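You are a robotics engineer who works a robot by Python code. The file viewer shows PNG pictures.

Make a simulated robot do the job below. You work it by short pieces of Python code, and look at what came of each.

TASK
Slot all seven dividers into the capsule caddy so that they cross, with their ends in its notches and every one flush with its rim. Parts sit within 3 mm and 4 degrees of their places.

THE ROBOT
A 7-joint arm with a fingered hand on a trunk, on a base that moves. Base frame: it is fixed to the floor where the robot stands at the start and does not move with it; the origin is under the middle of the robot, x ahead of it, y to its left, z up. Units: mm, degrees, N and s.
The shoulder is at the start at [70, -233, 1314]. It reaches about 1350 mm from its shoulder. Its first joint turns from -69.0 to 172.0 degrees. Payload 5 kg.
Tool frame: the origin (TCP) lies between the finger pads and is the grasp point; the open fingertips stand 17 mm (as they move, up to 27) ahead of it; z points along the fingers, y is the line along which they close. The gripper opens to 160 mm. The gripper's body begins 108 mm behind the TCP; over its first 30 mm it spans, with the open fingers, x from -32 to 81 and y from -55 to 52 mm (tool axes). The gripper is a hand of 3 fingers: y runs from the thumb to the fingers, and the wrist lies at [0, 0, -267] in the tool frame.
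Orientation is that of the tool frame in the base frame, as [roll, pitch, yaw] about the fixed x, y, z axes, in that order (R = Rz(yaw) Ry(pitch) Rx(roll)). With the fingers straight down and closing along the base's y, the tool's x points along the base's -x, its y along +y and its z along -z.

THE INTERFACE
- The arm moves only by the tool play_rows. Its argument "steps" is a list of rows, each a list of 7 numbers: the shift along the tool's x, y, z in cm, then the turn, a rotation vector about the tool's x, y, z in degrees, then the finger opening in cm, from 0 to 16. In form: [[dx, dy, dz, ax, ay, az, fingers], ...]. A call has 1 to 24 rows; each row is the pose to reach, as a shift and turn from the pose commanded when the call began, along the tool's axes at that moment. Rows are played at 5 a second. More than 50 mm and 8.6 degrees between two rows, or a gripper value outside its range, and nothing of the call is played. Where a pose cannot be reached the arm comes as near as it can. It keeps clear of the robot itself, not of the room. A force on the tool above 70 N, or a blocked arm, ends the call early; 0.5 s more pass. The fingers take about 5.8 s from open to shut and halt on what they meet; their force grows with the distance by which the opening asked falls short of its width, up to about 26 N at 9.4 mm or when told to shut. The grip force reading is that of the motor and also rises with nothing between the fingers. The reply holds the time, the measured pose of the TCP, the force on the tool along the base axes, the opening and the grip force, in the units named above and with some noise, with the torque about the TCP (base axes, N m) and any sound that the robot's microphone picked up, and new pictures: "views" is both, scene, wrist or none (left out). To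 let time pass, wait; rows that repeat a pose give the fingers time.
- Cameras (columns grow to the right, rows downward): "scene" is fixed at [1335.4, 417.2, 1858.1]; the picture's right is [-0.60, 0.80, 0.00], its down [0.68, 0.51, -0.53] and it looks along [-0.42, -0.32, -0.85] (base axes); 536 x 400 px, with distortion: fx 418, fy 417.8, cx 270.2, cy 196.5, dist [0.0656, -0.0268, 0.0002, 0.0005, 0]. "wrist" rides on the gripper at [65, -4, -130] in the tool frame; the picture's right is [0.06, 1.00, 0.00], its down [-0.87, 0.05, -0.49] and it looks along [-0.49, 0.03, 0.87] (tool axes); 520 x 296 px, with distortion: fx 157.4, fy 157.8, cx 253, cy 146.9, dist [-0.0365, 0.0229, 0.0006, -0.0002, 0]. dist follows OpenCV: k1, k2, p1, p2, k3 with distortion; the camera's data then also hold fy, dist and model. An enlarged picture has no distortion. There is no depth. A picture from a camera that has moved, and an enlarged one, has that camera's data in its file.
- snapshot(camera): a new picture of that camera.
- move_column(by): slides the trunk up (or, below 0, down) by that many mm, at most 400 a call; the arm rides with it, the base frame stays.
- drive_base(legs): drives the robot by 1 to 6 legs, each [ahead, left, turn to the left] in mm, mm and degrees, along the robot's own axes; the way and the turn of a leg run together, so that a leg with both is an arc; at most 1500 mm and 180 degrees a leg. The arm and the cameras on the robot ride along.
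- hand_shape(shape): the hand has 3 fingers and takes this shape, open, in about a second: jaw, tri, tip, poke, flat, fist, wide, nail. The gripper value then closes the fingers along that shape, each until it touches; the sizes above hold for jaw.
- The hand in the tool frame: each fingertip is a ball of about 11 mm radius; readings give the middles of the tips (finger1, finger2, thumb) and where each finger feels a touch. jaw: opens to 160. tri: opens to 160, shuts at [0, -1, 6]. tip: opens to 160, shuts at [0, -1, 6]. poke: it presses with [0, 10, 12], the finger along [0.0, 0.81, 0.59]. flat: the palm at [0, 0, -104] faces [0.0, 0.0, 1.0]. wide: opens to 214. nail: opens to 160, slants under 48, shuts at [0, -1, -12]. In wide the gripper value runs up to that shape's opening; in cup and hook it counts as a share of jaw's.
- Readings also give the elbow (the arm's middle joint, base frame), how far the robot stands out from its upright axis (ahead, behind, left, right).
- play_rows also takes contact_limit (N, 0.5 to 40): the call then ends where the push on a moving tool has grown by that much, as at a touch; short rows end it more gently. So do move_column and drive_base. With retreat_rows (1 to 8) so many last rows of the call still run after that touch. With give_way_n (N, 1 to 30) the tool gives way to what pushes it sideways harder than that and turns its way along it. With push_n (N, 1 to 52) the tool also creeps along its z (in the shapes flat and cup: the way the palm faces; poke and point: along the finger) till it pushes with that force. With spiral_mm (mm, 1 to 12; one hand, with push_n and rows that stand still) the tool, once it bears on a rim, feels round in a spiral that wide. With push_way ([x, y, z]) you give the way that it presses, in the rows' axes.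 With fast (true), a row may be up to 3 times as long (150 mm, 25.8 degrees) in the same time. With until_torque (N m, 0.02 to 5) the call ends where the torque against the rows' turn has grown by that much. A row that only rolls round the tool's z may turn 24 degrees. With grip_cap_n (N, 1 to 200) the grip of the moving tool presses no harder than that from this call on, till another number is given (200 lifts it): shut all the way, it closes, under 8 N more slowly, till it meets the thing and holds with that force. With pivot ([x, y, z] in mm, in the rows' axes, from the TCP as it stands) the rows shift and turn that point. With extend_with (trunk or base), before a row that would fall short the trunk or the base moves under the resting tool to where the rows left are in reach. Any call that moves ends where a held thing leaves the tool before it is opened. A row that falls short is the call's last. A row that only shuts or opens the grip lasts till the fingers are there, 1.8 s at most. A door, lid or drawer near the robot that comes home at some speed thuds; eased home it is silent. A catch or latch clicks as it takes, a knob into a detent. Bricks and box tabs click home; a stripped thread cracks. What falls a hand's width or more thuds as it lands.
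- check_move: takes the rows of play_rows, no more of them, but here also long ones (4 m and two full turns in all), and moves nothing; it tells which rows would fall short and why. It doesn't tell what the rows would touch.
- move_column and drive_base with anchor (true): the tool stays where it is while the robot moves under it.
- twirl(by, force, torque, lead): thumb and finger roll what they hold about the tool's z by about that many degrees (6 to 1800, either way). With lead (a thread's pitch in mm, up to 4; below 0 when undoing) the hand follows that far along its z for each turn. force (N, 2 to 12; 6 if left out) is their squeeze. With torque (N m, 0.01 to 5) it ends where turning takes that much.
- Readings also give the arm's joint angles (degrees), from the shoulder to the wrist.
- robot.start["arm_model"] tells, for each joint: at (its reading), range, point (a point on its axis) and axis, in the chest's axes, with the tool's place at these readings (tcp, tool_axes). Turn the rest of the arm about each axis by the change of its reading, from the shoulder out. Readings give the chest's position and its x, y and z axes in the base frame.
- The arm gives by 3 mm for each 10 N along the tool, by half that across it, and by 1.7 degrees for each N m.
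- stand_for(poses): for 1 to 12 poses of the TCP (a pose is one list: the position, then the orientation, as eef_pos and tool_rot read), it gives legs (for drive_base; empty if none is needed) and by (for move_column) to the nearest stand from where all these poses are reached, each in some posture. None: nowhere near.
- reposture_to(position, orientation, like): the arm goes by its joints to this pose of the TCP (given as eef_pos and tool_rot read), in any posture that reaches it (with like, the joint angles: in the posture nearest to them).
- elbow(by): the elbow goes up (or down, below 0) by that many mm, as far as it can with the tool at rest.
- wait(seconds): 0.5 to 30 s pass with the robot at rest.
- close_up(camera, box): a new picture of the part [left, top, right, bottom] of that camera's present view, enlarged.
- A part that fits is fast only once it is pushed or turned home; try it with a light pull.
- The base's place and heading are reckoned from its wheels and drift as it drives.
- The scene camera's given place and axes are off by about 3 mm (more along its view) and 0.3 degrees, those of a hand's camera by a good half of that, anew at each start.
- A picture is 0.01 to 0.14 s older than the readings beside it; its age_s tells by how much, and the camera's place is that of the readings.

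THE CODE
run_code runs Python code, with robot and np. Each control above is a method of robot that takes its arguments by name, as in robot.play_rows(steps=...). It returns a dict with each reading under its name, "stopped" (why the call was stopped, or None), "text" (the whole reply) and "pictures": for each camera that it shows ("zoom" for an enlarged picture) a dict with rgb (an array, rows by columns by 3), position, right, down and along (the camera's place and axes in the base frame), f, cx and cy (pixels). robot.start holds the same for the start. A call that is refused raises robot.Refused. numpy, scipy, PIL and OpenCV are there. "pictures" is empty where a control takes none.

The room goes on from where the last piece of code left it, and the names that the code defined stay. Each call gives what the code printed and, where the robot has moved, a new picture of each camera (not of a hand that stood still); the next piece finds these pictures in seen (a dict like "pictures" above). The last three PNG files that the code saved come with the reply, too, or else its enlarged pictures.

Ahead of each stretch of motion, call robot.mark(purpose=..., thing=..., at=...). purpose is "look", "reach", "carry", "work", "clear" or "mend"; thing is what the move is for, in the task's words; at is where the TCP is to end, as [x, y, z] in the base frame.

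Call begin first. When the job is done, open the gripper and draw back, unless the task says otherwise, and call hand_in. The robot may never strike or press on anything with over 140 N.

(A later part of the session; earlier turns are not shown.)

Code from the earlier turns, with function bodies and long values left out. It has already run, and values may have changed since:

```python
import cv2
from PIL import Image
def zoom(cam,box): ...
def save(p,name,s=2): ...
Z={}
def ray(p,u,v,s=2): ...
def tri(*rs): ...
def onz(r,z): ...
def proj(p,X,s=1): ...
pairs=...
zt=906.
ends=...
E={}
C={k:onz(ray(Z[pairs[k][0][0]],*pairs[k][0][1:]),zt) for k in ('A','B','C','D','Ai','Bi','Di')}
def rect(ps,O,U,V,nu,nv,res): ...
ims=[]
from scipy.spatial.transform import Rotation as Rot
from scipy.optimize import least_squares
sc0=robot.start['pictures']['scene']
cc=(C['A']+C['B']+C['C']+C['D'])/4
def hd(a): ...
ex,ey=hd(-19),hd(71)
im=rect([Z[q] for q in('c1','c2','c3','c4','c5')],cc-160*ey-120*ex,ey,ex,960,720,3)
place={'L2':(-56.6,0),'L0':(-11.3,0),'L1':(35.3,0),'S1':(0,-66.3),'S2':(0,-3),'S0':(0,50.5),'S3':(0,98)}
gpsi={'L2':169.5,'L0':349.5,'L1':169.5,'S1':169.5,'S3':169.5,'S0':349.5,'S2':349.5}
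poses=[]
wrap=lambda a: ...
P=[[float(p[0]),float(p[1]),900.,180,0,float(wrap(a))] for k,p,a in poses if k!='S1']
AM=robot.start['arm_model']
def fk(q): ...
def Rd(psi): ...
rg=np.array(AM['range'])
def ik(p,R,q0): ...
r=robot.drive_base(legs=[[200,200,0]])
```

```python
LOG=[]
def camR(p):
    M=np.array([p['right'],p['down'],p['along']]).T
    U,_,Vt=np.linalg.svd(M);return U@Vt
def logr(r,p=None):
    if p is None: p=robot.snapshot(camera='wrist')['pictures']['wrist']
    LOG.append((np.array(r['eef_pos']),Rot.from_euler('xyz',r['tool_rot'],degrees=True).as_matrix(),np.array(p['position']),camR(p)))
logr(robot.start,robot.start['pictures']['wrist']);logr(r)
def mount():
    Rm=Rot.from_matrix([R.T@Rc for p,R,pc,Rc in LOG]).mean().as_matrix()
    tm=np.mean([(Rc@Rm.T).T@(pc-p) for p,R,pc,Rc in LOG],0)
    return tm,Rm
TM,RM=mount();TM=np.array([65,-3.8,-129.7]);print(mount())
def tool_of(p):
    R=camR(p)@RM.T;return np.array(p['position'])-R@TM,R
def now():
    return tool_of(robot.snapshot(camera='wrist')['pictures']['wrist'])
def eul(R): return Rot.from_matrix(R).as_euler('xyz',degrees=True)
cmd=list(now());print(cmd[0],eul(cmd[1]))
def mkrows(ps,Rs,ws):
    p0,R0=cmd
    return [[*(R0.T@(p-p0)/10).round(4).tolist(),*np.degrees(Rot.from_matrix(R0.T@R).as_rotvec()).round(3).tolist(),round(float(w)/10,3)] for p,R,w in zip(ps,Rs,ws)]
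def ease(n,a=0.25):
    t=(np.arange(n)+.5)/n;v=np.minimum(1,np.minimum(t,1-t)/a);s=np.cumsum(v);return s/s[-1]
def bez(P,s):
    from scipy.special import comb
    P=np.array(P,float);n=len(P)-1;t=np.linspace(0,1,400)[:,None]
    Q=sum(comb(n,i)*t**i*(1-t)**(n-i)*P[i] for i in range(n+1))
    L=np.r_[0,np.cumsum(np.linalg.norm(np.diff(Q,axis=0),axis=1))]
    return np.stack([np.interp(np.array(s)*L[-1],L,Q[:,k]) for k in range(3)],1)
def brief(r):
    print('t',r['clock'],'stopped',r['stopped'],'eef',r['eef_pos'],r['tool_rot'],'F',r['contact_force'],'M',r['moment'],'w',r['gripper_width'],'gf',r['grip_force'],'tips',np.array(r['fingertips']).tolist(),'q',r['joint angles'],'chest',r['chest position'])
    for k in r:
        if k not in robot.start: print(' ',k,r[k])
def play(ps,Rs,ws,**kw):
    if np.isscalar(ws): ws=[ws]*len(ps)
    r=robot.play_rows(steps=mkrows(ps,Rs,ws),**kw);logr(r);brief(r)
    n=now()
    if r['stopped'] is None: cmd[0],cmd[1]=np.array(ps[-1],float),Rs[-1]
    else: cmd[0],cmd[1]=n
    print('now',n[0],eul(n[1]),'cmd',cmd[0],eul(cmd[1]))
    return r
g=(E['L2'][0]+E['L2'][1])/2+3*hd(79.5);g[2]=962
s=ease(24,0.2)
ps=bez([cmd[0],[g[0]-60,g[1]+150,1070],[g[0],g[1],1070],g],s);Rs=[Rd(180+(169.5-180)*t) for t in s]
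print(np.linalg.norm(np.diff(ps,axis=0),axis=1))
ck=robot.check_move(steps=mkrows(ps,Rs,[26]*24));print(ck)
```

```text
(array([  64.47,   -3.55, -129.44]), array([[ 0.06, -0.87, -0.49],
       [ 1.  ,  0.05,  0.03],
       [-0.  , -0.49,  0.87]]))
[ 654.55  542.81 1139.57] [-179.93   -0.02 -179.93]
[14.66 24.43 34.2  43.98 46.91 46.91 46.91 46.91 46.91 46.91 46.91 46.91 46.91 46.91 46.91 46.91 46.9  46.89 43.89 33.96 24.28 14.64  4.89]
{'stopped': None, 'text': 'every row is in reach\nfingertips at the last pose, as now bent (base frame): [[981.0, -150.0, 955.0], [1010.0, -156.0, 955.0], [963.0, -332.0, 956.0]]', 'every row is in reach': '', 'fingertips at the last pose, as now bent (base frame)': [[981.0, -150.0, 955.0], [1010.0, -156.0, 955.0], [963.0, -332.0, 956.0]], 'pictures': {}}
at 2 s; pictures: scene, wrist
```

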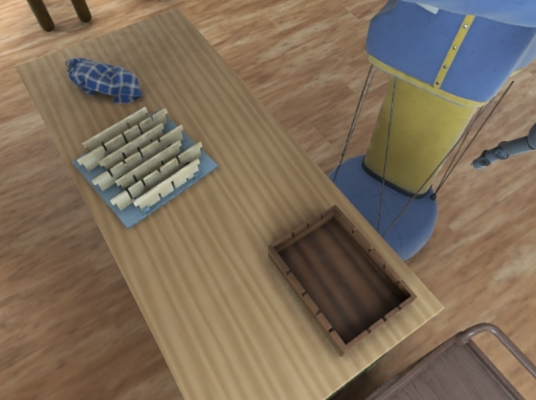

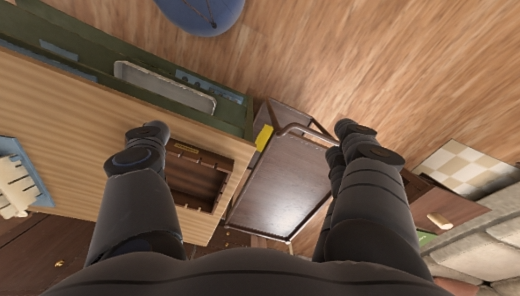

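```python
robot.mark(purpose='reach',thing='long divider',at=[float(g[0]),float(g[1]),898])
r=play(ps,Rs,np.linspace(154,26,24),views='none')
```

```text
t 7.9 stopped None eef [980.7, -240.7, 961.8] [179.9, -0.1, 169.7] F [0.8, -0.2, 0.4] M [0.02, 0.0, 0.01] w 26.5 gf 0.1 tips [[15.4, 23.3, 7.0], [-14.2, 23.2, 6.4], [0.5, -25.4, 5.1]] q [117.3, 50.8, -130.8, 98.4, -68.7, 13.7, 54.5] chest [211.0, 201.4, 1313.4]
  joints allow a turn about the tool's z of [120.0, -230.0]
now [ 979.01 -240.33  961.98] [179.88  -0.03 169.69] cmd [ 977.81 -242.78  962.  ] [180.    0.  169.5]
at 8 s; pictures: scene, wrist
```

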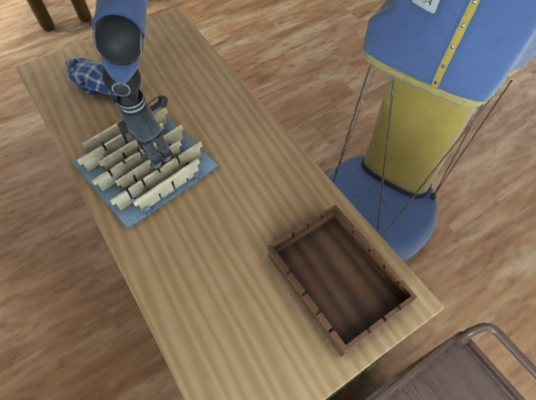

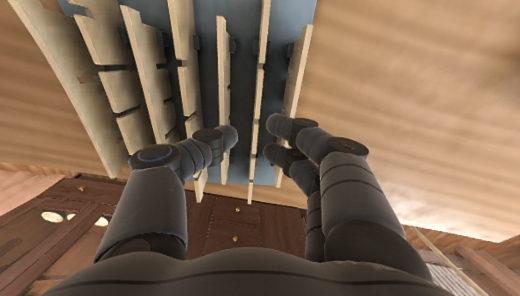

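```python
H1={'w':seen['wrist']}
H1['a']=zoom('wrist',[170,0,350,110]);H1['b']=zoom('wrist',[170,105,350,215])
H1['s']=zoom('scene',[105,95,205,170])
for k in 'abs': save(H1[k],k+'.png')
```

```text
at 8 s; pictures: a.png, b.png, s.png
```

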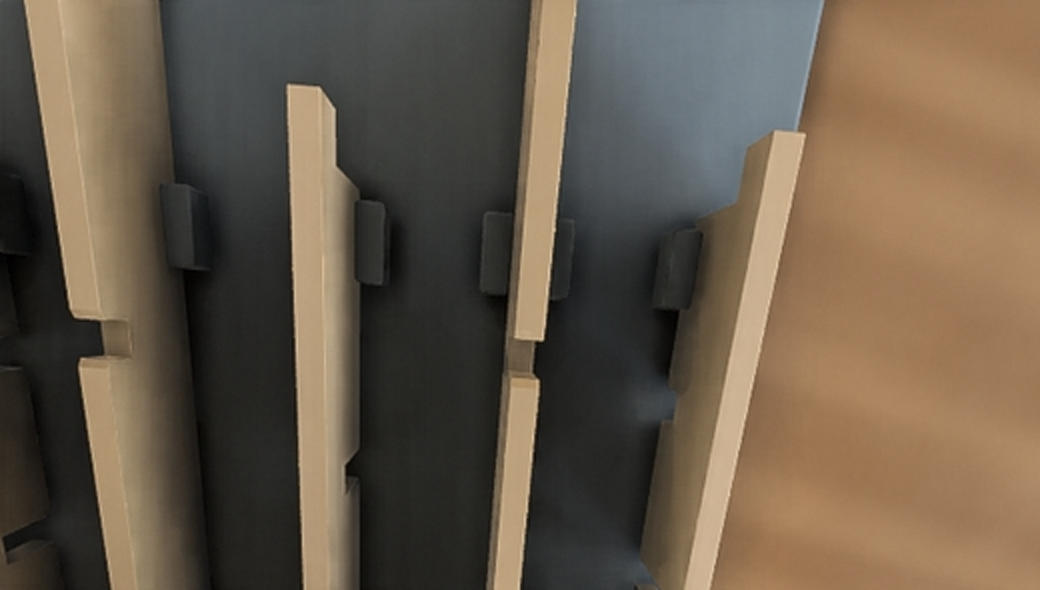

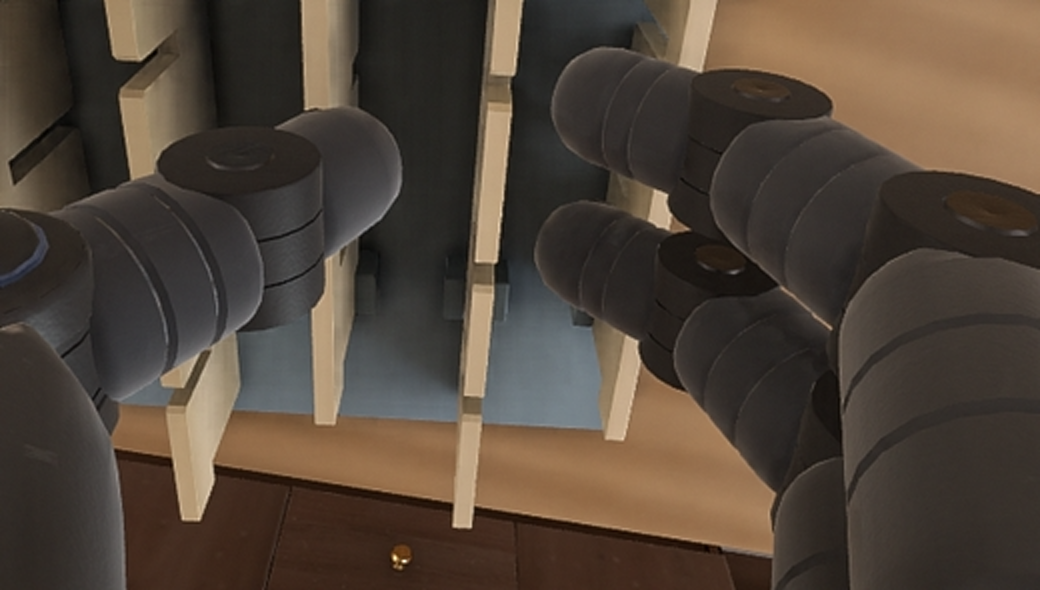

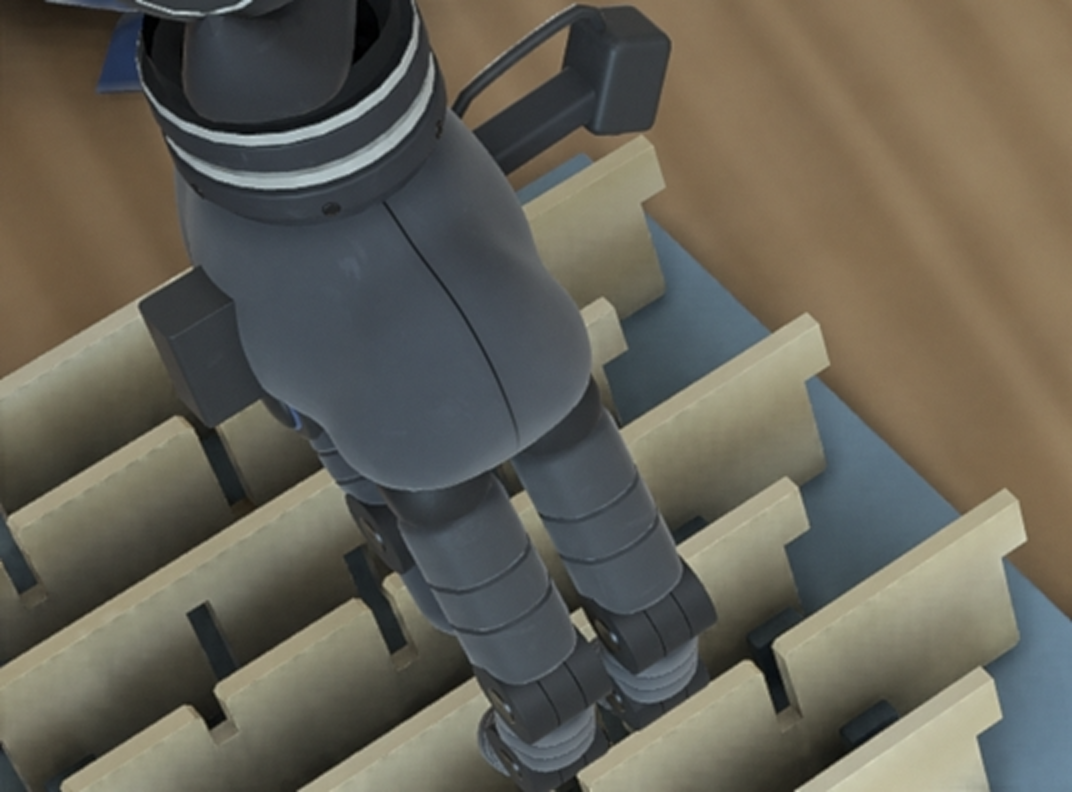

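```python
def toolray(p,u,v,s=2):
    o,d=ray(p,u,v,s);t,R=tool_of(p);return R.T@(o-t),R.T@d
def onx(r,x): o,d=r;return o+d*(x-o[0])/d[0]
for n,(u,v,x) in {'f1tip':(606,106,15),'f2tip':(585,250,-15),'thtip':(347,168,0),'f1dip':(762,90,26),'f2dip':(720,258,-4),'f1pip':(990,210,27.5),'thdip':(240,157,12),'thpip':(-5,250,13)}.items():
    print(n,onx(toolray(H1['b'],u,v),x))
wp={'S2n':('a',287,85),'S3n':('a',774,130),'S2f':('b',315,424),'S3f':('b',605,439),'L2f':('b',452,527),'L1f':('b',181,520)}
wq={'S2n':('a',321,86),'S3n':('a',806,133),'S2f':('b',336,425),'S3f':('b',625,441),'L2f':('b',471,528),'L1f':('b',201,521)}
for k,(im,u,v) in wp.items():
    a=ends[k[:2]][0 if k[2]=='n' else 1]
    print(k,*tri(ray(Z[a[0]],*a[1:]),ray(H1[im],u,v)),onz(ray(H1[im],u,v),906),onz(ray(H1[im],*wq[k][1:]),906),E[k[:2]][0 if k[2]=='n' else 1])
for k in('S2','S3'):
    d=onz(ray(H1['b'],*wp[k+'f'][1:]),906)-onz(ray(H1['a'],*wp[k+'n'][1:]),906);print(np.linalg.norm(d),np.degrees(np.arctan2(d[1],d[0])))
```

```text
f1tip [15.   20.18  2.15]
f2tip [-15.    20.66   5.14]
thtip [  0.   -23.56   3.79]
f1dip [ 26.    38.49 -16.92]
f2dip [ -4.    39.4  -13.66]
f1pip [ 27.5   50.86 -54.12]
thdip [ 12.   -35.61 -19.2 ]
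thpip [ 13.   -55.49 -48.98]
S2n [ 876.5  -257.33  925.52] [3.3, 3.3] [ 875.4  -261.81  906.  ] [ 876.23 -255.97  906.  ] [ 863.71 -270.23  906.  ]
S3n [ 888.9  -178.32  915.11] [4.09, 4.09] [ 891.62 -177.3   906.  ] [ 892.71 -171.61  906.  ] [ 880.39 -183.2   906.  ]
S2f [1075.57 -301.5   912.16] [2.6, 2.6] [1079.09 -301.18  906.  ] [1080.22 -295.13  906.  ] [1074.2  -309.35  906.  ]
S3f [1092.14 -217.68  909.91] [0.8, 0.8] [1095.25 -216.75  906.  ] [1096.77 -210.85  906.  ] [1091.43 -221.13  906.  ]
L2f [1124.66 -268.09  909.68] [1.89, 1.89] [1127.18 -267.09  906.  ] [1128.37 -261.11  906.  ] [1124.23 -272.98  906.  ]
L1f [1111.49 -353.2   910.38] [3.34, 3.34] [1113.64 -352.08  906.  ] [1114.85 -345.91  906.  ] [1110.32 -361.07  906.  ]
207.4601281107137 -10.94010836663838
207.42144612916593 -10.963853910995192
at 8 s; pictures: none, as the robot has not moved
```

```python
lib=r'''
from scipy.ndimage import map_coordinates, gaussian_filter
DEP={'L0':[2,3,3,1],'L1':[1,2,1,2],'L2':[2,1,2,3],'S0':[2,3,1],'S1':[2,2,1],'S2':[1,3,2],'S3':[3,1,2]}
def extr(segs,cross,y0,y1):
    e=[]
    for y in (y0,y1): e+=[((a,y,b),(c,y,d)) for a,b,c,d in segs]
    e+=[((a,y0,b),(a,y1,b)) for a,b in cross]
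    return np.array(e,float)
def geom(k,V):
    LL,LS,T,H,TH,TL,SW=V['dim'];ch=2.
    if k=='cad':
        CL,CS,WT,NW,ND,DI,HO=V['cdim'];Es=[];Bs=[]
        for ax,(l,w,ns) in enumerate(((CS/2,CL/2,V['q']),(CL/2,CS/2,V['p']))):
            for sg in(-1,1):
                e=[];b=[]
                for y,ll in((sg*w,l),(sg*(w-WT),l-WT)):
                    xs=[-ll]+[x for n in ns for x in(n-NW/2-ch,n+NW/2+ch)]+[ll]
                    e+=[((xs[i],y,0),(xs[i+1],y,0)) for i in range(0,len(xs),2)]
                    for n in ns: e+=[((n-NW/2,y,-ch),(n-NW/2,y,-ND)),((n+NW/2,y,-ch),(n+NW/2,y,-ND)),((n-NW/2,y,-ND),(n+NW/2,y,-ND))]
                e+=[((-l,sg*w,-HO),(l,sg*w,-HO))]
                if ax==0: e+=[((x,sg*w,0),(x,sg*w,-HO)) for x in(-l,l)]
                y0,y1=sorted((sg*w,sg*(w-WT)))
                xs=[-l]+[x for n in ns for x in(n-NW/2,n+NW/2)]+[l]
                b=[((xs[i],y0,-HO),(xs[i+1],y1,0)) for i in range(0,len(xs),2)]+[((-l,y0,-HO),(l,y1,-ND))]
                e=np.array(e,float);b=np.array(b,float)
                if ax==1: e=e[...,[1,0,2]];b=b[...,[1,0,2]]
                Es.append(e);Bs.append(b)
        Bs.append(np.array([((-CS/2,-CL/2,-HO),(CS/2,CL/2,-DI))]))
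        return np.vstack(Es),np.vstack(Bs)
    l=(LL if k[0]=='L' else LS)/2;ns=V['p'] if k[0]=='L' else V['q'];b=l-TL
    ds=[d*H/4+(1 if k[0]=='L' else -1)*V['dd'][0] for d in DEP[k]]
    segs=[];cross=[];B=[]
    for s in(-1,1):
        segs+=[(s*l,0,s*l,-TH),(s*l,-TH,s*b,-TH),(s*b,-TH,s*b,-H+ch)];cross+=[(s*l,0),(s*l,-TH)]
        B.append((min(s*l,s*b),-TH,max(s*l,s*b),0))
    xs=[-b]+[x for n in ns for x in(n-SW/2,n+SW/2)]+[b]
    B+=[(xs[i],-H,xs[i+1],0) for i in range(0,len(xs),2)]
    if k[0]=='L': zo,lo,zc,lc,m=0,l,-H,b-ch,-ch
    else: zo,lo,zc,lc,m=-H,b-ch,0,l,-H+ch
    xs=[-lo]+[x for n in ns for x in(n-SW/2-ch,n+SW/2+ch)]+[lo]
    segs+=[(xs[i],zo,xs[i+1],zo) for i in range(0,len(xs),2)]+[(-lc,zc,lc,zc)]
    for n,d in zip(ns,ds):
        segs+=[(n-SW/2,m,n-SW/2,-d),(n+SW/2,m,n+SW/2,-d),(n-SW/2,-d,n+SW/2,-d)]
        B.append((n-SW/2,min(zc,-d),n+SW/2,max(zc,-d)))
    return extr(segs,cross,-T/2,T/2),np.array([((a,-T/2,b_),(c,T/2,d)) for a,b_,c,d in B])
def rv(v): return cv2.Rodrigues(np.radians(np.array(v,float)))[0]
def poseof(v): return np.array(v[:3],float),rv([0,0,v[5]])@rv([0,v[4],0])@rv([v[3],0,0])
def tovec(t,R): return np.r_[t,eul(R)]
def truecam(p,V):
    if 'R' not in p: p['R']=camR(p)
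    o=np.array(p['position'],float);R=p['R']
    if o[2]>1800: v=V['sc'];return o+R@v[:3],R@rv(v[3:])
    v=V['wc'];o,R=o+R@v[:3],R@rv(v[3:])
    if p.get('st') in V: v=V[p['st']];o,R=o+v[:3],rv(v[3:])@R
    return o,R
def cpic(p,V):
    o,R=truecam(p,V);q=dict(p);q.update(position=o,right=R[:,0],down=R[:,1],along=R[:,2]);return q
def pj(p,V,X,s=1): return proj(cpic(p,V),X,s)
def kind(n): return n.split('_')[0]
def handcaps(t,R,w):
    y=w/2+10.5;c=[]
    for x in(15,-15): c+=[((x,y,6),(x,y+19,-13),13),((x,y+19,-13),(x,y*.6+39,-52),16),((x,y*.6+39,-52),(x,38,-110),18)]
    c+=[((0,-y-1,5),(0,-y-12,-19),13),((0,-y-12,-19),(0,-y*.6-42,-49),17),((0,-y*.6-42,-49),(0,-38,-110),19)]
    return [(t+R@np.array(a),t+R@np.array(b),r) for a,b,r in c]
def visible(p,V,X,objs):
    o,_=truecam(p,V);ok=np.ones(len(X),bool)
    for n in objs:
        t,R=poseof(V[n]);B=geom(kind(n),V)[1];ol=R.T@(o-t);D=(X-t)@R-ol
        D=np.where(abs(D)<1e-9,1e-9,D)[:,None]
        t0=(B[None,:,0]+.03-ol)/D;t1=(B[None,:,1]-.03-ol)/D
        tn=np.minimum(t0,t1).max(2);tf=np.maximum(t0,t1).min(2)
        ok&=~((tn<tf)&(tn<1)&(tf>0)).any(1)
    if 'hand' in p:
        t,R,w=p['hand'];cs=handcaps(t,R,w)
        if o[2]>1800: cs+=[(t+R@[0,0,-125],t+R@[0,0,-400],62),(t+R@[70,0,-135],t+R@[30,0,-160],24)]
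        else:
            Xc=(X-o)@truecam(p,V)[1];ok&=Xc[:,1]/Xc[:,2]<0.63
        D=X-o;Ln=np.linalg.norm(D,axis=1);D=D/Ln[:,None]
        for a,b,r in cs:
            for s in np.linspace(0,1,9):
                c=a+(b-a)*s-o;tt=np.clip(D@c,0,Ln);ok&=np.linalg.norm(D*tt[:,None]-c,axis=1)>r
    return ok
def samples(p,V,n,objs,step=6):
    Eg=geom(kind(n),V)[0];t,R=poseof(V[n]);W=Eg@R.T+t;I=[];T=[]
    o,Rc=truecam(p,V)
    for i,(a,b) in enumerate(W):
        if min((a-o)@Rc[:,2],(b-o)@Rc[:,2])<20: continue
        u=pj(p,V,np.array([a,b]));L=np.linalg.norm(u[1]-u[0])
        if L<7: continue
        m=min(200,max(1,int((L-5)/step)));e=2.5/L
        I+=[i]*m;T+=list(e+(1-2*e)*(np.arange(m)+.5)/m)
    I=np.array(I,int);T=np.array(T)
    if len(I)==0: return I,T,np.zeros((0,2)),np.zeros((0,2))
    X=W[I,0]+(W[I,1]-W[I,0])*T[:,None];u=pj(p,V,X);d=pj(p,V,X+(W[I,1]-W[I,0])*1e-3)-u;d/=np.linalg.norm(d,axis=1)[:,None]
    h,w=p['rgb'].shape[:2];ok=(u[:,0]>5)&(u[:,0]<w-6)&(u[:,1]>5)&(u[:,1]<h-6)
    if ok.any(): ok[ok]=visible(p,V,X[ok],objs)
    return I[ok],T[ok],u[ok],np.stack([-d[ok,1],d[ok,0]],1)
def match(p,V,n,objs,rad=3,thr=3.,step=6):
    I,T,u,N=samples(p,V,n,objs,step)
    if len(I)==0: return None
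    if 'g' not in p: p['g']=gaussian_filter(p['rgb'].astype(float),(.6,.6,0))
    s=np.arange(-rad-1,rad+1.01,.25);Tg=np.stack([N[:,1],-N[:,0]],1)
    P=u[:,None,None]+s[None,:,None,None]*N[:,None,None]+np.arange(-2,2.1)[None,None,:,None]*Tg[:,None,None]
    pr=np.stack([map_coordinates(p['g'][...,c],[P[...,1],P[...,0]],order=1,mode='nearest').mean(2) for c in range(3)],2)
    G=np.linalg.norm(pr[:,4:]-pr[:,:-4],axis=2)/1.73;s=s[2:-2]
    j=(G*np.exp(-.5*(s/rad/1.2)**2)).argmax(1);ar=np.arange(len(j))
    for _ in range(3):
        jj=np.clip(j,1,len(s)-2);j=jj+np.stack([G[ar,jj-1],G[ar,jj],G[ar,jj+1]],1).argmax(1)-1
    ok=(j>1)&(j<len(s)-2);j=np.clip(j,2,len(s)-3)
    a,b,c=G[ar,j-2],G[ar,j],G[ar,j+2];ok&=b>thr
    off=s[j]+.5*np.clip(.5*(a-c)/np.minimum(a-2*b+c,-1e-6),-1,1)
    if not ok.any(): return None
    return dict(p=p,n=n,I=I[ok],T=T[ok],u=(u+off[:,None]*N)[ok],N=N[ok],w=np.minimum(1,b[ok]/12))
def resid(o,V,Gc):
    k=kind(o['n'])
    t,R=poseof(V[o['n']])
    if 'f' in o: return ((pj(o['p'],V,R@np.array(o['f'](V))+t)-o['u'])*o.get('w',1)).ravel()
    if k not in Gc: Gc[k]=geom(k,V)[0]
    Eg=Gc[k];X=(Eg[o['I'],0]+(Eg[o['I'],1]-Eg[o['I'],0])*o['T'][:,None])@R.T+t
    return ((pj(o['p'],V,X)-o['u'])*o['N']).sum(1)*o['w']
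def solve(V,free,obs,prior,its=6,c=.7,sig=1.):
    SH=('dim','cdim','p','q','dd')
    idx=[(k,i) for k in free for i in range(len(V[k]))]
    for it in range(its):
        Gc={};r0=[resid(o,V,Gc) for o in obs];p0=prior(V);off=np.r_[0,np.cumsum([len(r) for r in r0])]
        J=np.zeros((off[-1]+len(p0),len(idx)))
        for j,(k,i) in enumerate(idx):
            V[k][i]+=1e-3;G2={} if k in SH else Gc
            for m,o in enumerate(obs):
                isS=o['p']['position'][2]>1800
                if k in SH or k==o['n'] or k==o['p'].get('st') or (k=='sc' and isS) or (k=='wc' and not isS):
                    J[off[m]:off[m+1],j]=(resid(o,V,G2)-r0[m])*1e3
            J[off[-1]:,j]=(prior(V)-p0)*1e3;V[k][i]-=1e-3
        r=np.concatenate(r0);w=np.r_[1/np.sqrt(1+(r/c)**2)/sig,np.ones(len(p0))]
        A=J*w[:,None];Hs=A.T@A+1e-8*np.eye(len(idx));dx=-np.linalg.solve(Hs,A.T@(np.r_[r,p0]*w))
        for j,(k,i) in enumerate(idx): V[k][i]+=dx[j]
        if abs(dx).max()<3e-3: break
    sd=np.sqrt(np.diag(np.linalg.inv(Hs)));S={k:np.array([sd[j] for j,(kk,i) in enumerate(idx) if kk==k]) for k in free}
    return np.median(abs(r)),S
def overlay(p,V,objs,s=2,show=None):
    im=cv2.resize(p['rgb'],None,fx=s,fy=s,interpolation=cv2.INTER_CUBIC)
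    for n in (show or objs):
        u=samples(p,V,n,objs,3)[2]
        for x,y in (u+.5)*s-.5: im[int(round(y)),int(round(x))]=(0,255,0) if n.startswith('cad') else (255,0,0)
    return im
'''
exec(lib)
A=lambda *a:np.array(a,float)
V={'dim':A(300,215,6,56,18,9,7.2),'cdim':A(301,216,9,7.2,18,56,63),'p':A(-66.3,-3,50.5,98),'q':A(-56.6,-11.3,35.3),'dd':A(0),'sc':np.zeros(6),'wc':np.zeros(6),'st0':np.zeros(6),'st1':np.zeros(6),'cad':A(*cc,0,0,-19)}
REV={'L0','S0','S2'}
for k in E: V[k]=A(*((E[k][0]+E[k][1])/2+3*hd(79.5)),0,0,-10.5+(180 if k in REV else 0))
for k in('w1','w2'): Z[k]['st']='st0';Z[k]['hand']=(*tool_of(Z[k]),160)
for k in 'wab': H1[k]['st']='st1';H1[k]['hand']=(*tool_of(H1['a']),26)
H1['c']=zoom('wrist',[20,0,200,110]);H1['d']=zoom('wrist',[50,90,230,200])
for k in 'cd': H1[k]['st']='st1';H1[k]['hand']=(*tool_of(H1['a']),26)
def pob(p,n,f,u,v): return dict(p=p,n=n,f=f,u=(A(u,v)+.5)/2-.5)
def dcorner(k,side):
    sg=-1 if k[:2] in REV else 1
    return lambda V:(sg*(1 if k[2]=='f' else -1)*V['dim'][0 if k[0]=='L' else 1]/2,sg*side*V['dim'][2]/2,0)
def ccorner(k):
    sx,sy={'A':(-1,-1),'B':(1,-1),'C':(1,1),'D':(-1,1)}[k[0]];i=len(k)-1
    return lambda V:(sx*(V['cdim'][1]/2-i*V['cdim'][2]),sy*(V['cdim'][0]/2-i*V['cdim'][2]),0)
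PO=[]
for k,(a,b) in pairs.items():
    if k[0] in 'ABCD': PO+=[pob(Z[x[0]],'cad',ccorner(k),*x[1:]) for x in(a,b)]
    else: PO.append(pob(Z[b[0]],k[:2],dcorner(k,-1),*b[1:]))
for k,(a,b) in ends.items(): PO+=[pob(Z[a[0]],k,dcorner(k+'n',-1),*a[1:]),pob(Z[b[0]],k,dcorner(k+'f',-1),*b[1:])]
for k in wp: PO+=[pob(H1[wp[k][0]],k[:2],dcorner(k,-1),*wp[k][1:]),pob(H1[wq[k][0]],k[:2],dcorner(k,1),*wq[k][1:])]
V0={k:v.copy() for k,v in V.items()}
def prior0(V):
    r=[V['sc']/A(5,5,6,.3,.3,.4),V['wc']/A(1.7,1.7,2.5,.17,.17,.17),V['st0']/A(5,5,.5,.05,.05,.3)]
    r+=[V[k]/A(.2,.2,.2,.03,.03,.03) for k in V if k.startswith('st') and k!='st0']
    r+=[(V[k]-V0[k])/4 for k in('dim','cdim','p','q','dd')]
    r+=[V['cad'][3:5]/.01]
    for k in E: r+=[A((V[k][2]-V['L2'][2])/.05,V[k][3]/1.,V[k][4]/.01)]
    return np.concatenate(r)
e,S=solve(V,list(V),PO,prior0,c=100,its=10);print(e)
for k in V: print(k,V[k],S[k])
```

```text
0.28546656462584963
dim [296.95 212.84   6.1   56.    18.     9.     7.2 ] [1.06 0.79 0.28 4.   4.   4.   4.  ]
cdim [297.87 212.8    8.86   7.2   18.    56.    63.  ] [1.14 0.91 0.21 4.   4.   4.   4.  ]
p [-66.3  -3.   50.5  98. ] [4. 4. 4. 4.]
q [-56.6 -11.3  35.3] [4. 4. 4.]
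dd [0.] [4.]
sc [ 1.39  1.84  2.76 -0.53 -0.21  0.12] [3.45 2.99 3.74 0.12 0.15 0.14]
wc [-0.2   0.32 -0.36 -0.18  0.01 -0.06] [1.64 1.65 2.32 0.1  0.1  0.13]
st0 [ 1.93  6.4   0.18  0.   -0.02 -0.14] [2.63 2.64 0.47 0.05 0.05 0.13]
st1 [-0.   -0.01 -0.03 -0.    0.    0.  ] [0.2  0.2  0.2  0.03 0.03 0.03]
cad [937.37 322.92 904.22  -0.     0.   -18.92] [2.29 2.31 2.6  0.01 0.01 0.16]
S0 [ 947.28 -453.34  902.13    0.06   -0.    169.07] [2.07 2.14 2.4  1.   0.01 0.26]
L0 [ 953.79 -409.49  902.13   -0.      0.    169.02] [2.04 2.04 2.4  1.   0.01 0.22]
S1 [ 963.67 -366.76  902.13    0.01   -0.    -11.09] [2.   1.95 2.4  1.   0.01 0.26]
L1 [ 974.63 -324.28  902.13    0.     -0.    -10.89] [1.96 1.85 2.4  0.99 0.01 0.19]
S2 [ 980.14 -280.09  902.13   -0.02    0.    169.06] [1.9  1.75 2.4  0.99 0.01 0.18]
L2 [ 988.43 -236.65  902.13    0.06   -0.    -10.96] [1.93 1.75 2.4  0.99 0.01 0.19]
S3 [ 996.84 -193.39  902.13    0.03    0.    -10.73] [1.9  1.7  2.4  0.99 0.01 0.18]
at 8 s; pictures: 037_zoom.png, 038_zoom.png
```

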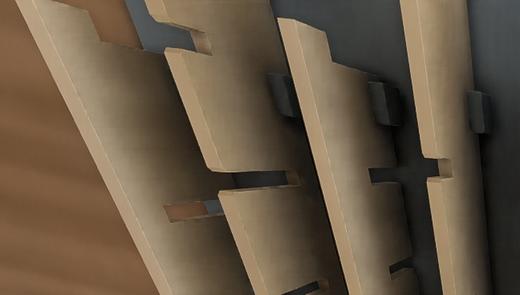

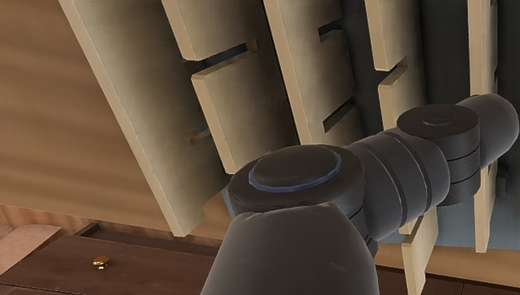

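```python
import time
ALL=list(E)+['cad']
SETS=[(Z[k],list(E),ALL) for k in('r1','r2','r3','r4','r5','r6','w1')]+[(Z[k],['cad'],ALL) for k in('c1','c2','c3','c4','c5','c6','w2')]+[(H1[k],list(E),ALL) for k in 'abcd']
def getobs(sets,rad,step=8):
    return [o for p,ns,objs in sets for n in ns for o in [match(p,V,n,objs,rad,step=step)] if o]
t0=time.time()
for rad in(3,2,1.5):
    obs=getobs(SETS,rad);e,S=solve(V,list(V),obs,prior0,its=3,c=.5);print(e,sum(len(o['I']) for o in obs),time.time()-t0)
for k in V: print(k,V[k],S[k])
Image.fromarray(overlay(Z['r3'],V,ALL)).save('o1.png');Image.fromarray(overlay(Z['c1'],V,ALL)).save('o2.png');Image.fromarray(np.vstack([overlay(H1['c'],V,ALL),overlay(H1['b'],V,ALL)])).save('o3.png')
```

```text
0.16406511231146298 5798 1.2151148319244385
0.1504398263625132 5749 2.2775633335113525
0.14801076683552866 5739 3.3007125854492188
dim [296.84 212.83   5.92  56.27  17.63   9.01   7.2 ] [0.88 0.63 0.03 0.21 0.13 0.07 0.05]
cdim [298.06 213.86   8.98   7.37  17.59  56.    63.78] [0.92 0.67 0.05 0.18 0.33 4.   0.31]
p [-66.01  -2.99  50.03  97.05] [0.21 0.07 0.16 0.29]
q [-56.03 -11.04  34.99] [0.18 0.09 0.12]
dd [0.38] [0.09]
sc [-1.13  4.67  3.29 -0.37 -0.06  0.15] [2.5  2.29 3.34 0.04 0.08 0.12]
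wc [-0.17  0.08 -1.17 -0.1   0.03 -0.13] [1.62 1.63 2.28 0.05 0.08 0.12]
st0 [ 1.91  6.12  0.21 -0.01 -0.01 -0.14] [2.23 2.25 0.45 0.04 0.04 0.07]
st1 [-0.01 -0.01 -0.03  0.    0.    0.01] [0.2  0.2  0.2  0.03 0.03 0.03]
cad [937.43 322.67 904.07   0.    -0.   -19.07] [2.14 2.18 2.39 0.01 0.01 0.14]
S0 [ 946.18 -452.9   902.77    1.02   -0.    169.19] [1.93 1.85 2.3  0.37 0.01 0.15]
L0 [ 952.67 -409.17  902.77    0.04    0.    169.15] [1.89 1.78 2.3  0.18 0.01 0.14]
S1 [ 962.71 -366.43  902.77   -0.35    0.    -10.8 ] [1.87 1.73 2.3  0.17 0.01 0.14]
L1 [ 973.71 -324.08  902.77   -0.28    0.    -10.83] [1.85 1.69 2.3  0.11 0.01 0.14]
S2 [ 979.24 -280.    902.75    0.09    0.    169.17] [1.83 1.66 2.3  0.12 0.01 0.14]
L2 [ 987.56 -236.7   902.77   -0.21    0.    -10.82] [1.82 1.64 2.3  0.09 0.01 0.14]
S3 [ 995.87 -193.51  902.77   -0.1     0.    -10.8 ] [1.81 1.64 2.3  0.1  0.01 0.14]
at 8 s; pictures: o1.png, o2.png, o3.png
```

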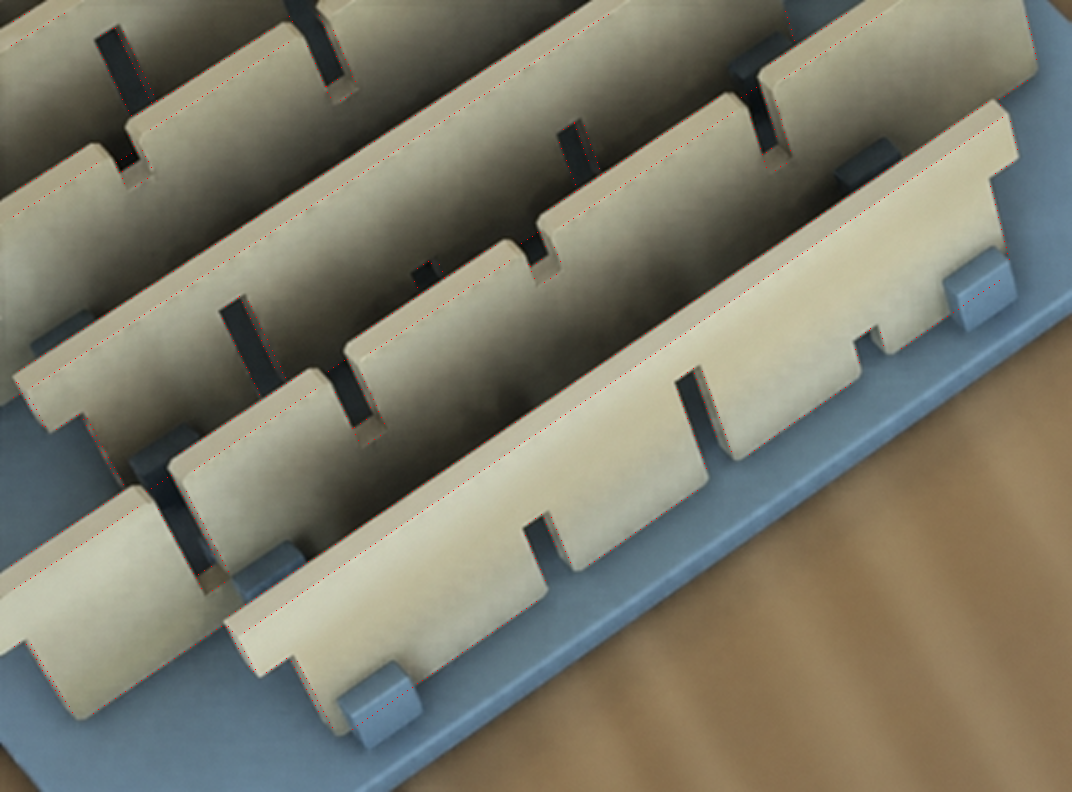

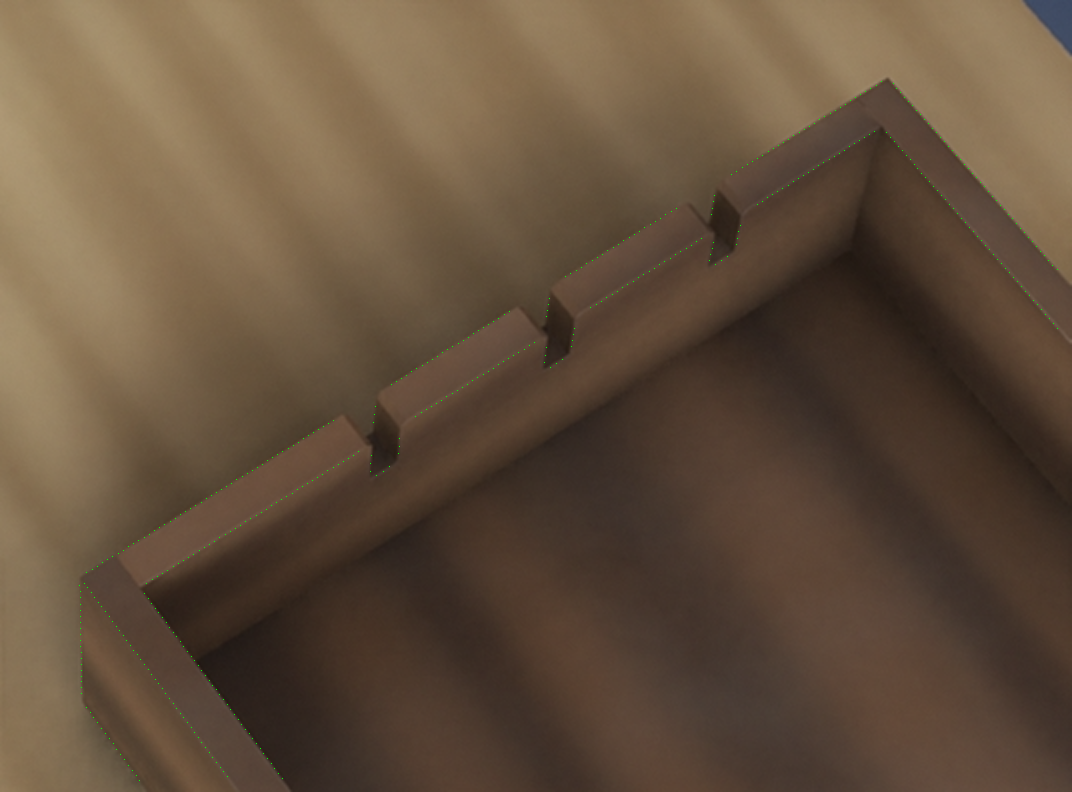

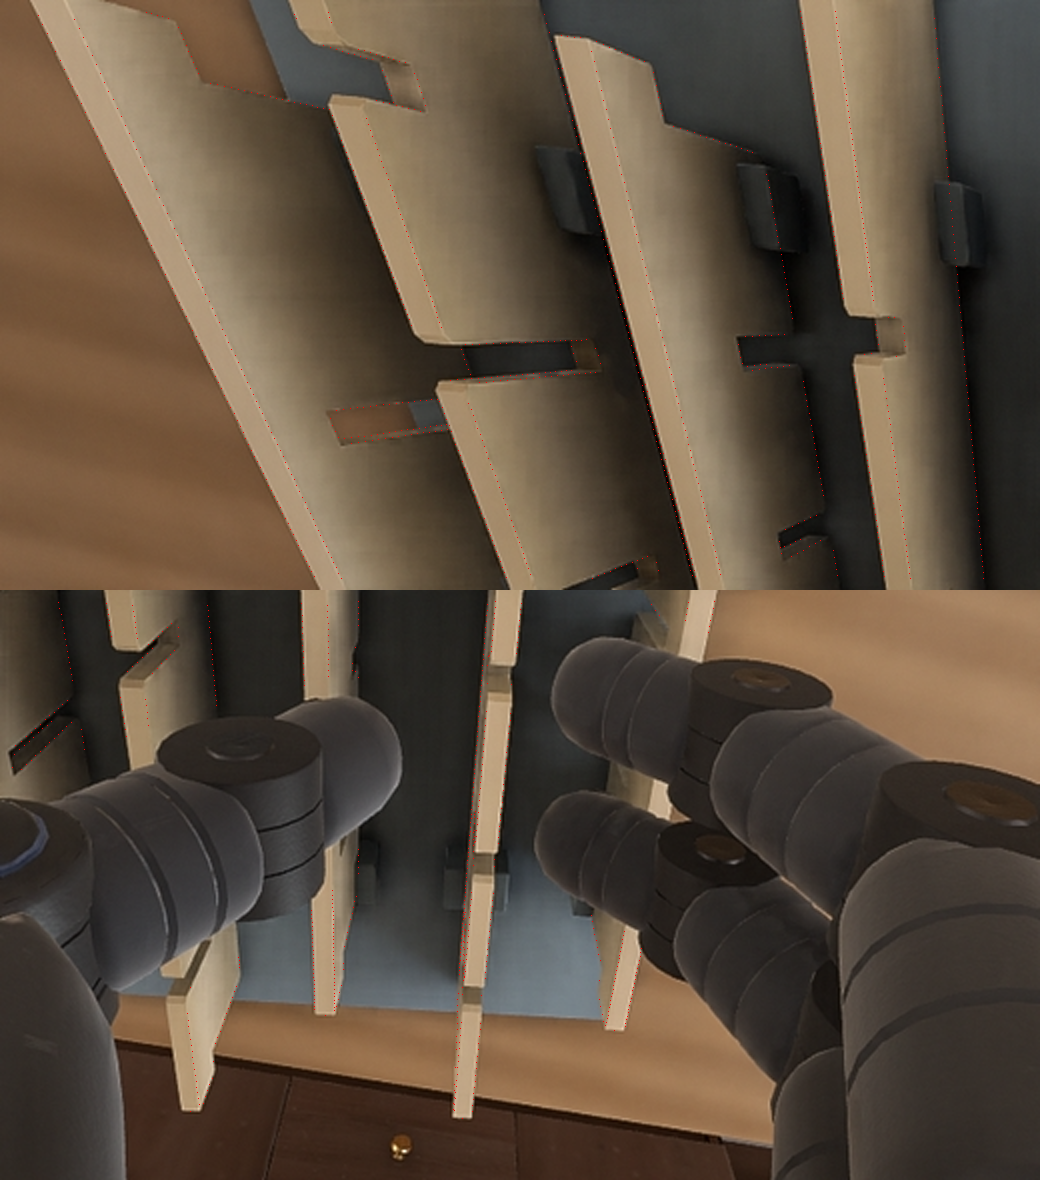

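```python
def grasp_pose(k,s,flip,depth=1.,roll=-3.):
    # s: place along the divider; flip=+1: tool x along the divider's +x
    t,R=poseof(V[k]);yaw=V[k][5]
    Rt=Rd(yaw+(0 if flip>0 else 180))@rv([roll,0,0])
    c=t+hd(yaw)*s-A(0,0,5.7+depth)
    return c-Rt@A(0,-.75,5.7),Rt
def slerp(R0,R1,s):
    w=Rot.from_matrix(R1@R0.T).as_rotvec();return [Rot.from_rotvec(w*t).as_matrix()@R0 for t in s]
def sync(): cmd[0],cmd[1]=now()
NST=[1]
def station(w,boxes=([170,0,350,110],[170,105,350,215],[20,0,200,110],[320,0,500,110])):
    NST[0]+=1;st='st%d'%NST[0];V[st]=np.zeros(6);out=[]
    for b in boxes:
        p=zoom('wrist',list(b));p['st']=st;p['hand']=(*tool_of(p),w);out.append(p)
    return out
sync();gp,gR=grasp_pose('L2',22,-1);print(gp,eul(gR))
h=gp+A(0,0,25);s=ease(5,.4)
robot.mark(purpose='reach',thing='long divider',at=gp.tolist())
r=play(bez([cmd[0],h+A(0,0,25),h],s),slerp(cmd[1],gR,s),14,views='none')
H2=station(14)
SETS+=[(p,list(E),ALL) for p in H2]
for rad in(5,3,1.5):
    obs=getobs(SETS[:-4],1.5)+getobs(SETS[-4:],rad);e,S=solve(V,list(V),obs,prior0,its=3,c=.5);print(e)
for k in V: print(k,V[k],S[k])
Image.fromarray(np.vstack([overlay(H2[0],V,ALL),overlay(H2[1],V,ALL)])).save('o3.png')
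```

```text
[1009.25 -240.39  901.8 ] [177.     0.   169.18]
t 9.2 stopped None eef [1008.5, -241.2, 925.1] [177.2, -0.1, 169.2] F [0.5, -0.4, -0.2] M [0.0, 0.0, 0.02] w 13.6 gf 0.0 tips [[15.0, 17.2, 6.1], [-14.5, 17.2, 6.4], [-0.2, -18.0, 5.7]] q [110.9, 50.6, -126.6, 92.6, -67.1, 13.7, 51.5] chest [211.1, 201.7, 1314.6]
  joints allow a turn about the tool's z of [120.0, -230.0]
now [1008.59 -239.6   924.81] [177.17  -0.12 169.29] cmd [1009.25 -240.39  926.8 ] [177.     0.   169.18]
0.16888443834375463
0.15556062013586364
0.1439728632878281
dim [297.   212.93   5.97  56.19  17.58   9.01   7.22] [0.77 0.56 0.03 0.18 0.13 0.07 0.04]
cdim [298.17 213.89   8.98   7.38  17.6   56.    63.85] [0.81 0.59 0.05 0.18 0.33 4.   0.3 ]
p [-66.06  -3.01  50.04  97.1 ] [0.19 0.06 0.14 0.26]
q [-56.08 -11.05  35.01] [0.16 0.08 0.11]
dd [0.46] [0.08]
sc [ 3.34  3.86  0.61 -0.36 -0.17  0.02] [2.38 2.14 3.03 0.03 0.08 0.11]
wc [ 0.93  1.56 -3.87 -0.06  0.1  -0.22] [1.59 1.61 2.2  0.04 0.07 0.12]
st0 [ 0.1   5.92  0.18 -0.02 -0.02 -0.09] [2.13 2.06 0.44 0.04 0.04 0.06]
st1 [-0.14  0.62 -0.4   0.05  0.    0.03] [0.16 0.16 0.15 0.02 0.03 0.02]
cad [935.68 325.07 906.48   0.    -0.   -18.91] [2.1  1.93 2.22 0.01 0.01 0.13]
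S0 [ 946.51 -451.02  905.08    0.92   -0.    169.37] [1.91 1.8  2.14 0.34 0.01 0.14]
L0 [ 952.87 -407.26  905.09    0.3    -0.    169.31] [1.88 1.74 2.14 0.16 0.01 0.14]
S1 [ 962.81 -364.46  905.09   -0.29    0.    -10.65] [1.85 1.69 2.14 0.14 0.01 0.14]
L1 [ 973.69 -322.05  905.08   -0.25    0.    -10.68] [1.83 1.65 2.14 0.09 0.01 0.13]
S2 [ 979.11 -277.91  905.07    0.07    0.    169.32] [1.81 1.62 2.14 0.08 0.01 0.13]
L2 [ 987.33 -234.55  905.08   -0.17    0.    -10.67] [1.8  1.6  2.14 0.06 0.01 0.13]
S3 [ 995.53 -191.27  905.1    -0.07    0.    -10.66] [1.8  1.58 2.14 0.07 0.01 0.13]
st2 [ 0.14 -0.64  0.38 -0.04  0.   -0.02] [0.16 0.16 0.16 0.02 0.03 0.02]
at 9 s; pictures: scene, wrist, o3.png
```

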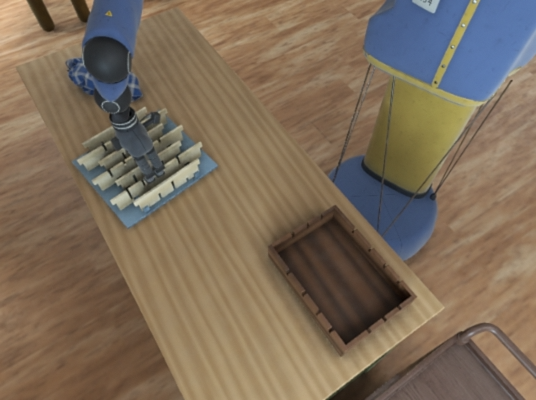

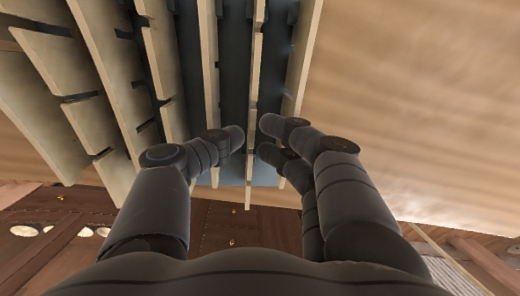

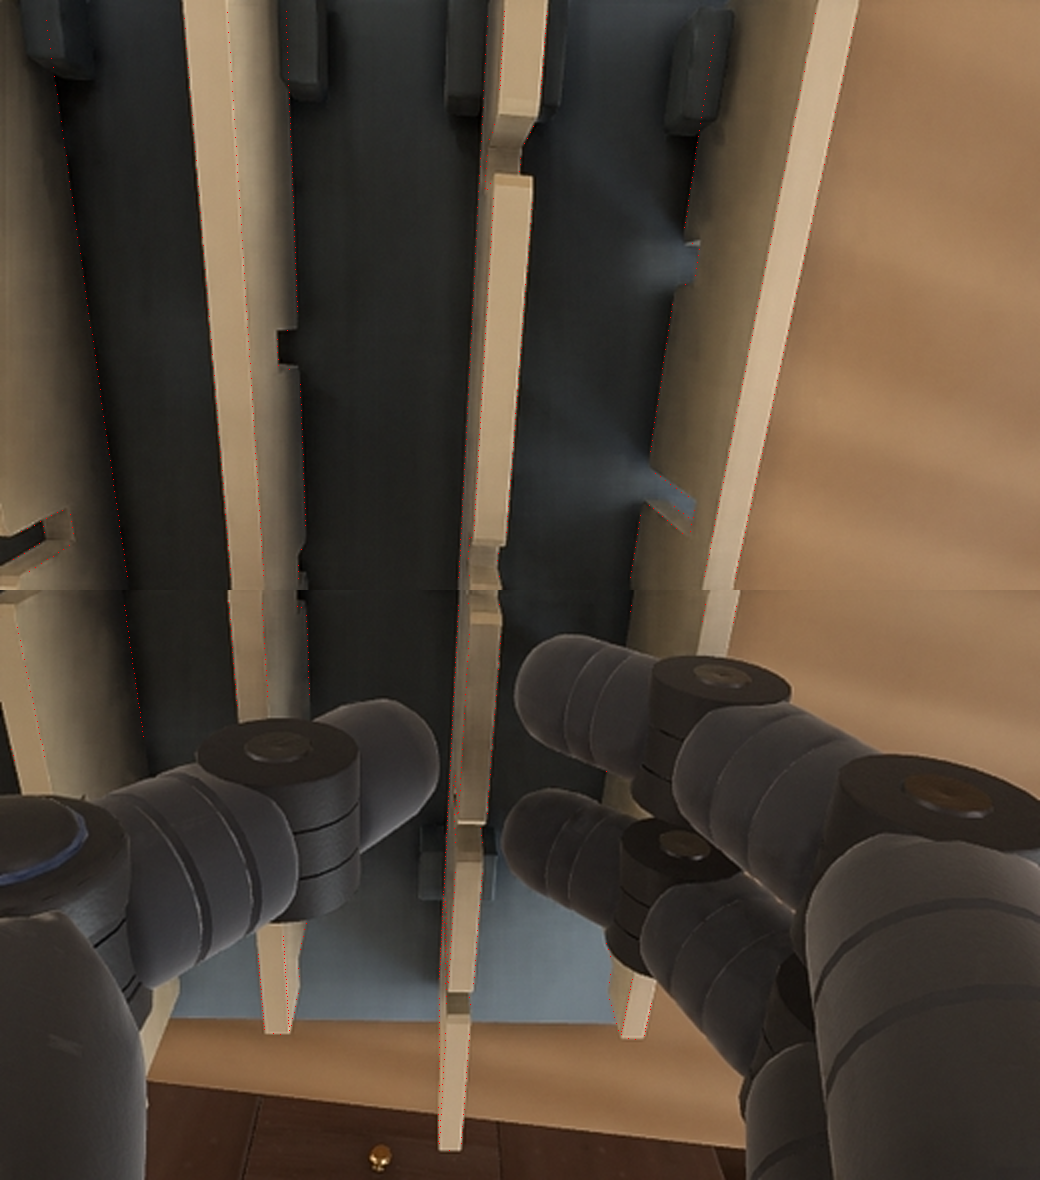

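```python
def true_tool(p):
    t,R=tool_of(p);v=V[p['st']];Q=rv(v[3:]);o=np.array(p['position'])
    return o+v[:3]+Q@(t-o),Q@R
WT0=np.zeros(3);WTS=A(1.7,1.7,2.)
def prior0(V):
    r=[V['sc']/A(5,5,6,.3,.3,.4),(RM@V['wc'][:3]-WT0)/WTS,V['wc'][3:]/.2,V['st0']/A(5,5,.7,.1,.1,.3)]
    r+=[V[k]/A(.7,.7,.7,.1,.1,.1) for k in V if k.startswith('st') and k!='st0']
    r+=[(V[k]-V0[k])/4 for k in('dim','cdim','dd')]+[(V['p']-A(-66,-3,50,97))/.1,(V['q']-A(-56,-11,35))/.1]
    r+=[V['cad'][3:5]/.01]
    for k in E: r+=[A((V[k][2]-V['L2'][2])/.05,V[k][3]/1.,V[k][4]/.01)]
    return np.concatenate(r)
e,S=solve(V,list(V),obs,prior0,its=4,c=.5)
for k in('wc','L2','cad','st1','st2'): print(k,V[k],S[k])
def ctoolray(p,u,v):
    o,d=ray(cpic(p,V),u,v);t,R=true_tool(p);return R.T@(o-t),R.T@d
print('cam in tool',ctoolray(H2[1],0,0)[0])
for p,pts in((H2[1],((438,172),(515,98),(502,245))),(H1['b'],((402,170),(552,100),(535,247)))):
    print([onz(ctoolray(p,*q),6) for q in pts])
print('f1 top/bot',onz(ctoolray(H2[1],572,45),6),onz(ctoolray(H2[1],566,163),6),'f2',onz(ctoolray(H2[1],552,199),6),onz(ctoolray(H2[1],546,301),6),'th',onz(ctoolray(H2[1],385,109),5.2))
H2s=zoom('scene',[110,135,198,201]);im=cv2.resize((255*(H2s['rgb']/255)**.6).astype(np.uint8),None,fx=2,fy=2,interpolation=cv2.INTER_CUBIC)
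t,R=true_tool(H2[0])
for x in((15,17.2,6.3),(-15,17.2,6.3),(0,-18.5,5.3)):
    X=t+R@A(*x);u=pj(H2s,V,X,2)[0];cv2.circle(im,(int(u[0]),int(u[1])),int(2*11*H2s['f']/((X-H2s['position'])@H2s['along'])),(255,0,0),1)
Image.fromarray(im).save('s.png')
```

```text
wc [-0.15  0.56 -0.98 -0.06  0.04 -0.13] [1.61 1.69 1.82 0.06 0.09 0.13]
L2 [ 987.65 -235.81  902.29   -0.17    0.    -10.76] [1.69 1.67 1.93 0.06 0.01 0.15]
cad [936.89 323.39 903.75   0.    -0.   -19.  ] [2.13 1.72 1.98 0.01 0.01 0.15]
st1 [-0.32  0.72 -0.49  0.02 -0.03  0.06] [0.51 0.5  0.45 0.06 0.07 0.07]
st2 [ 0.27 -0.89  0.5  -0.02  0.03 -0.02] [0.51 0.5  0.46 0.06 0.07 0.07]
cam in tool [  64.99   -3.95 -130.82]
[array([-1.62, -7.68,  6.  ]), array([13.43,  5.08,  6.  ]), array([-16.25,   5.08,   6.  ])]
[array([ -1.64, -14.2 ,   6.  ]), array([13.48, 11.51,  6.  ]), array([-16.28,  11.4 ,   6.  ])]
f1 top/bot [23.41 13.82  6.  ] [ 1.67 15.29  6.  ] f2 [-5.79 13.55  6.  ] [-28.56  14.76   6.  ] th [ 10.27 -17.28   5.2 ]
at 9 s; pictures: s.png
```

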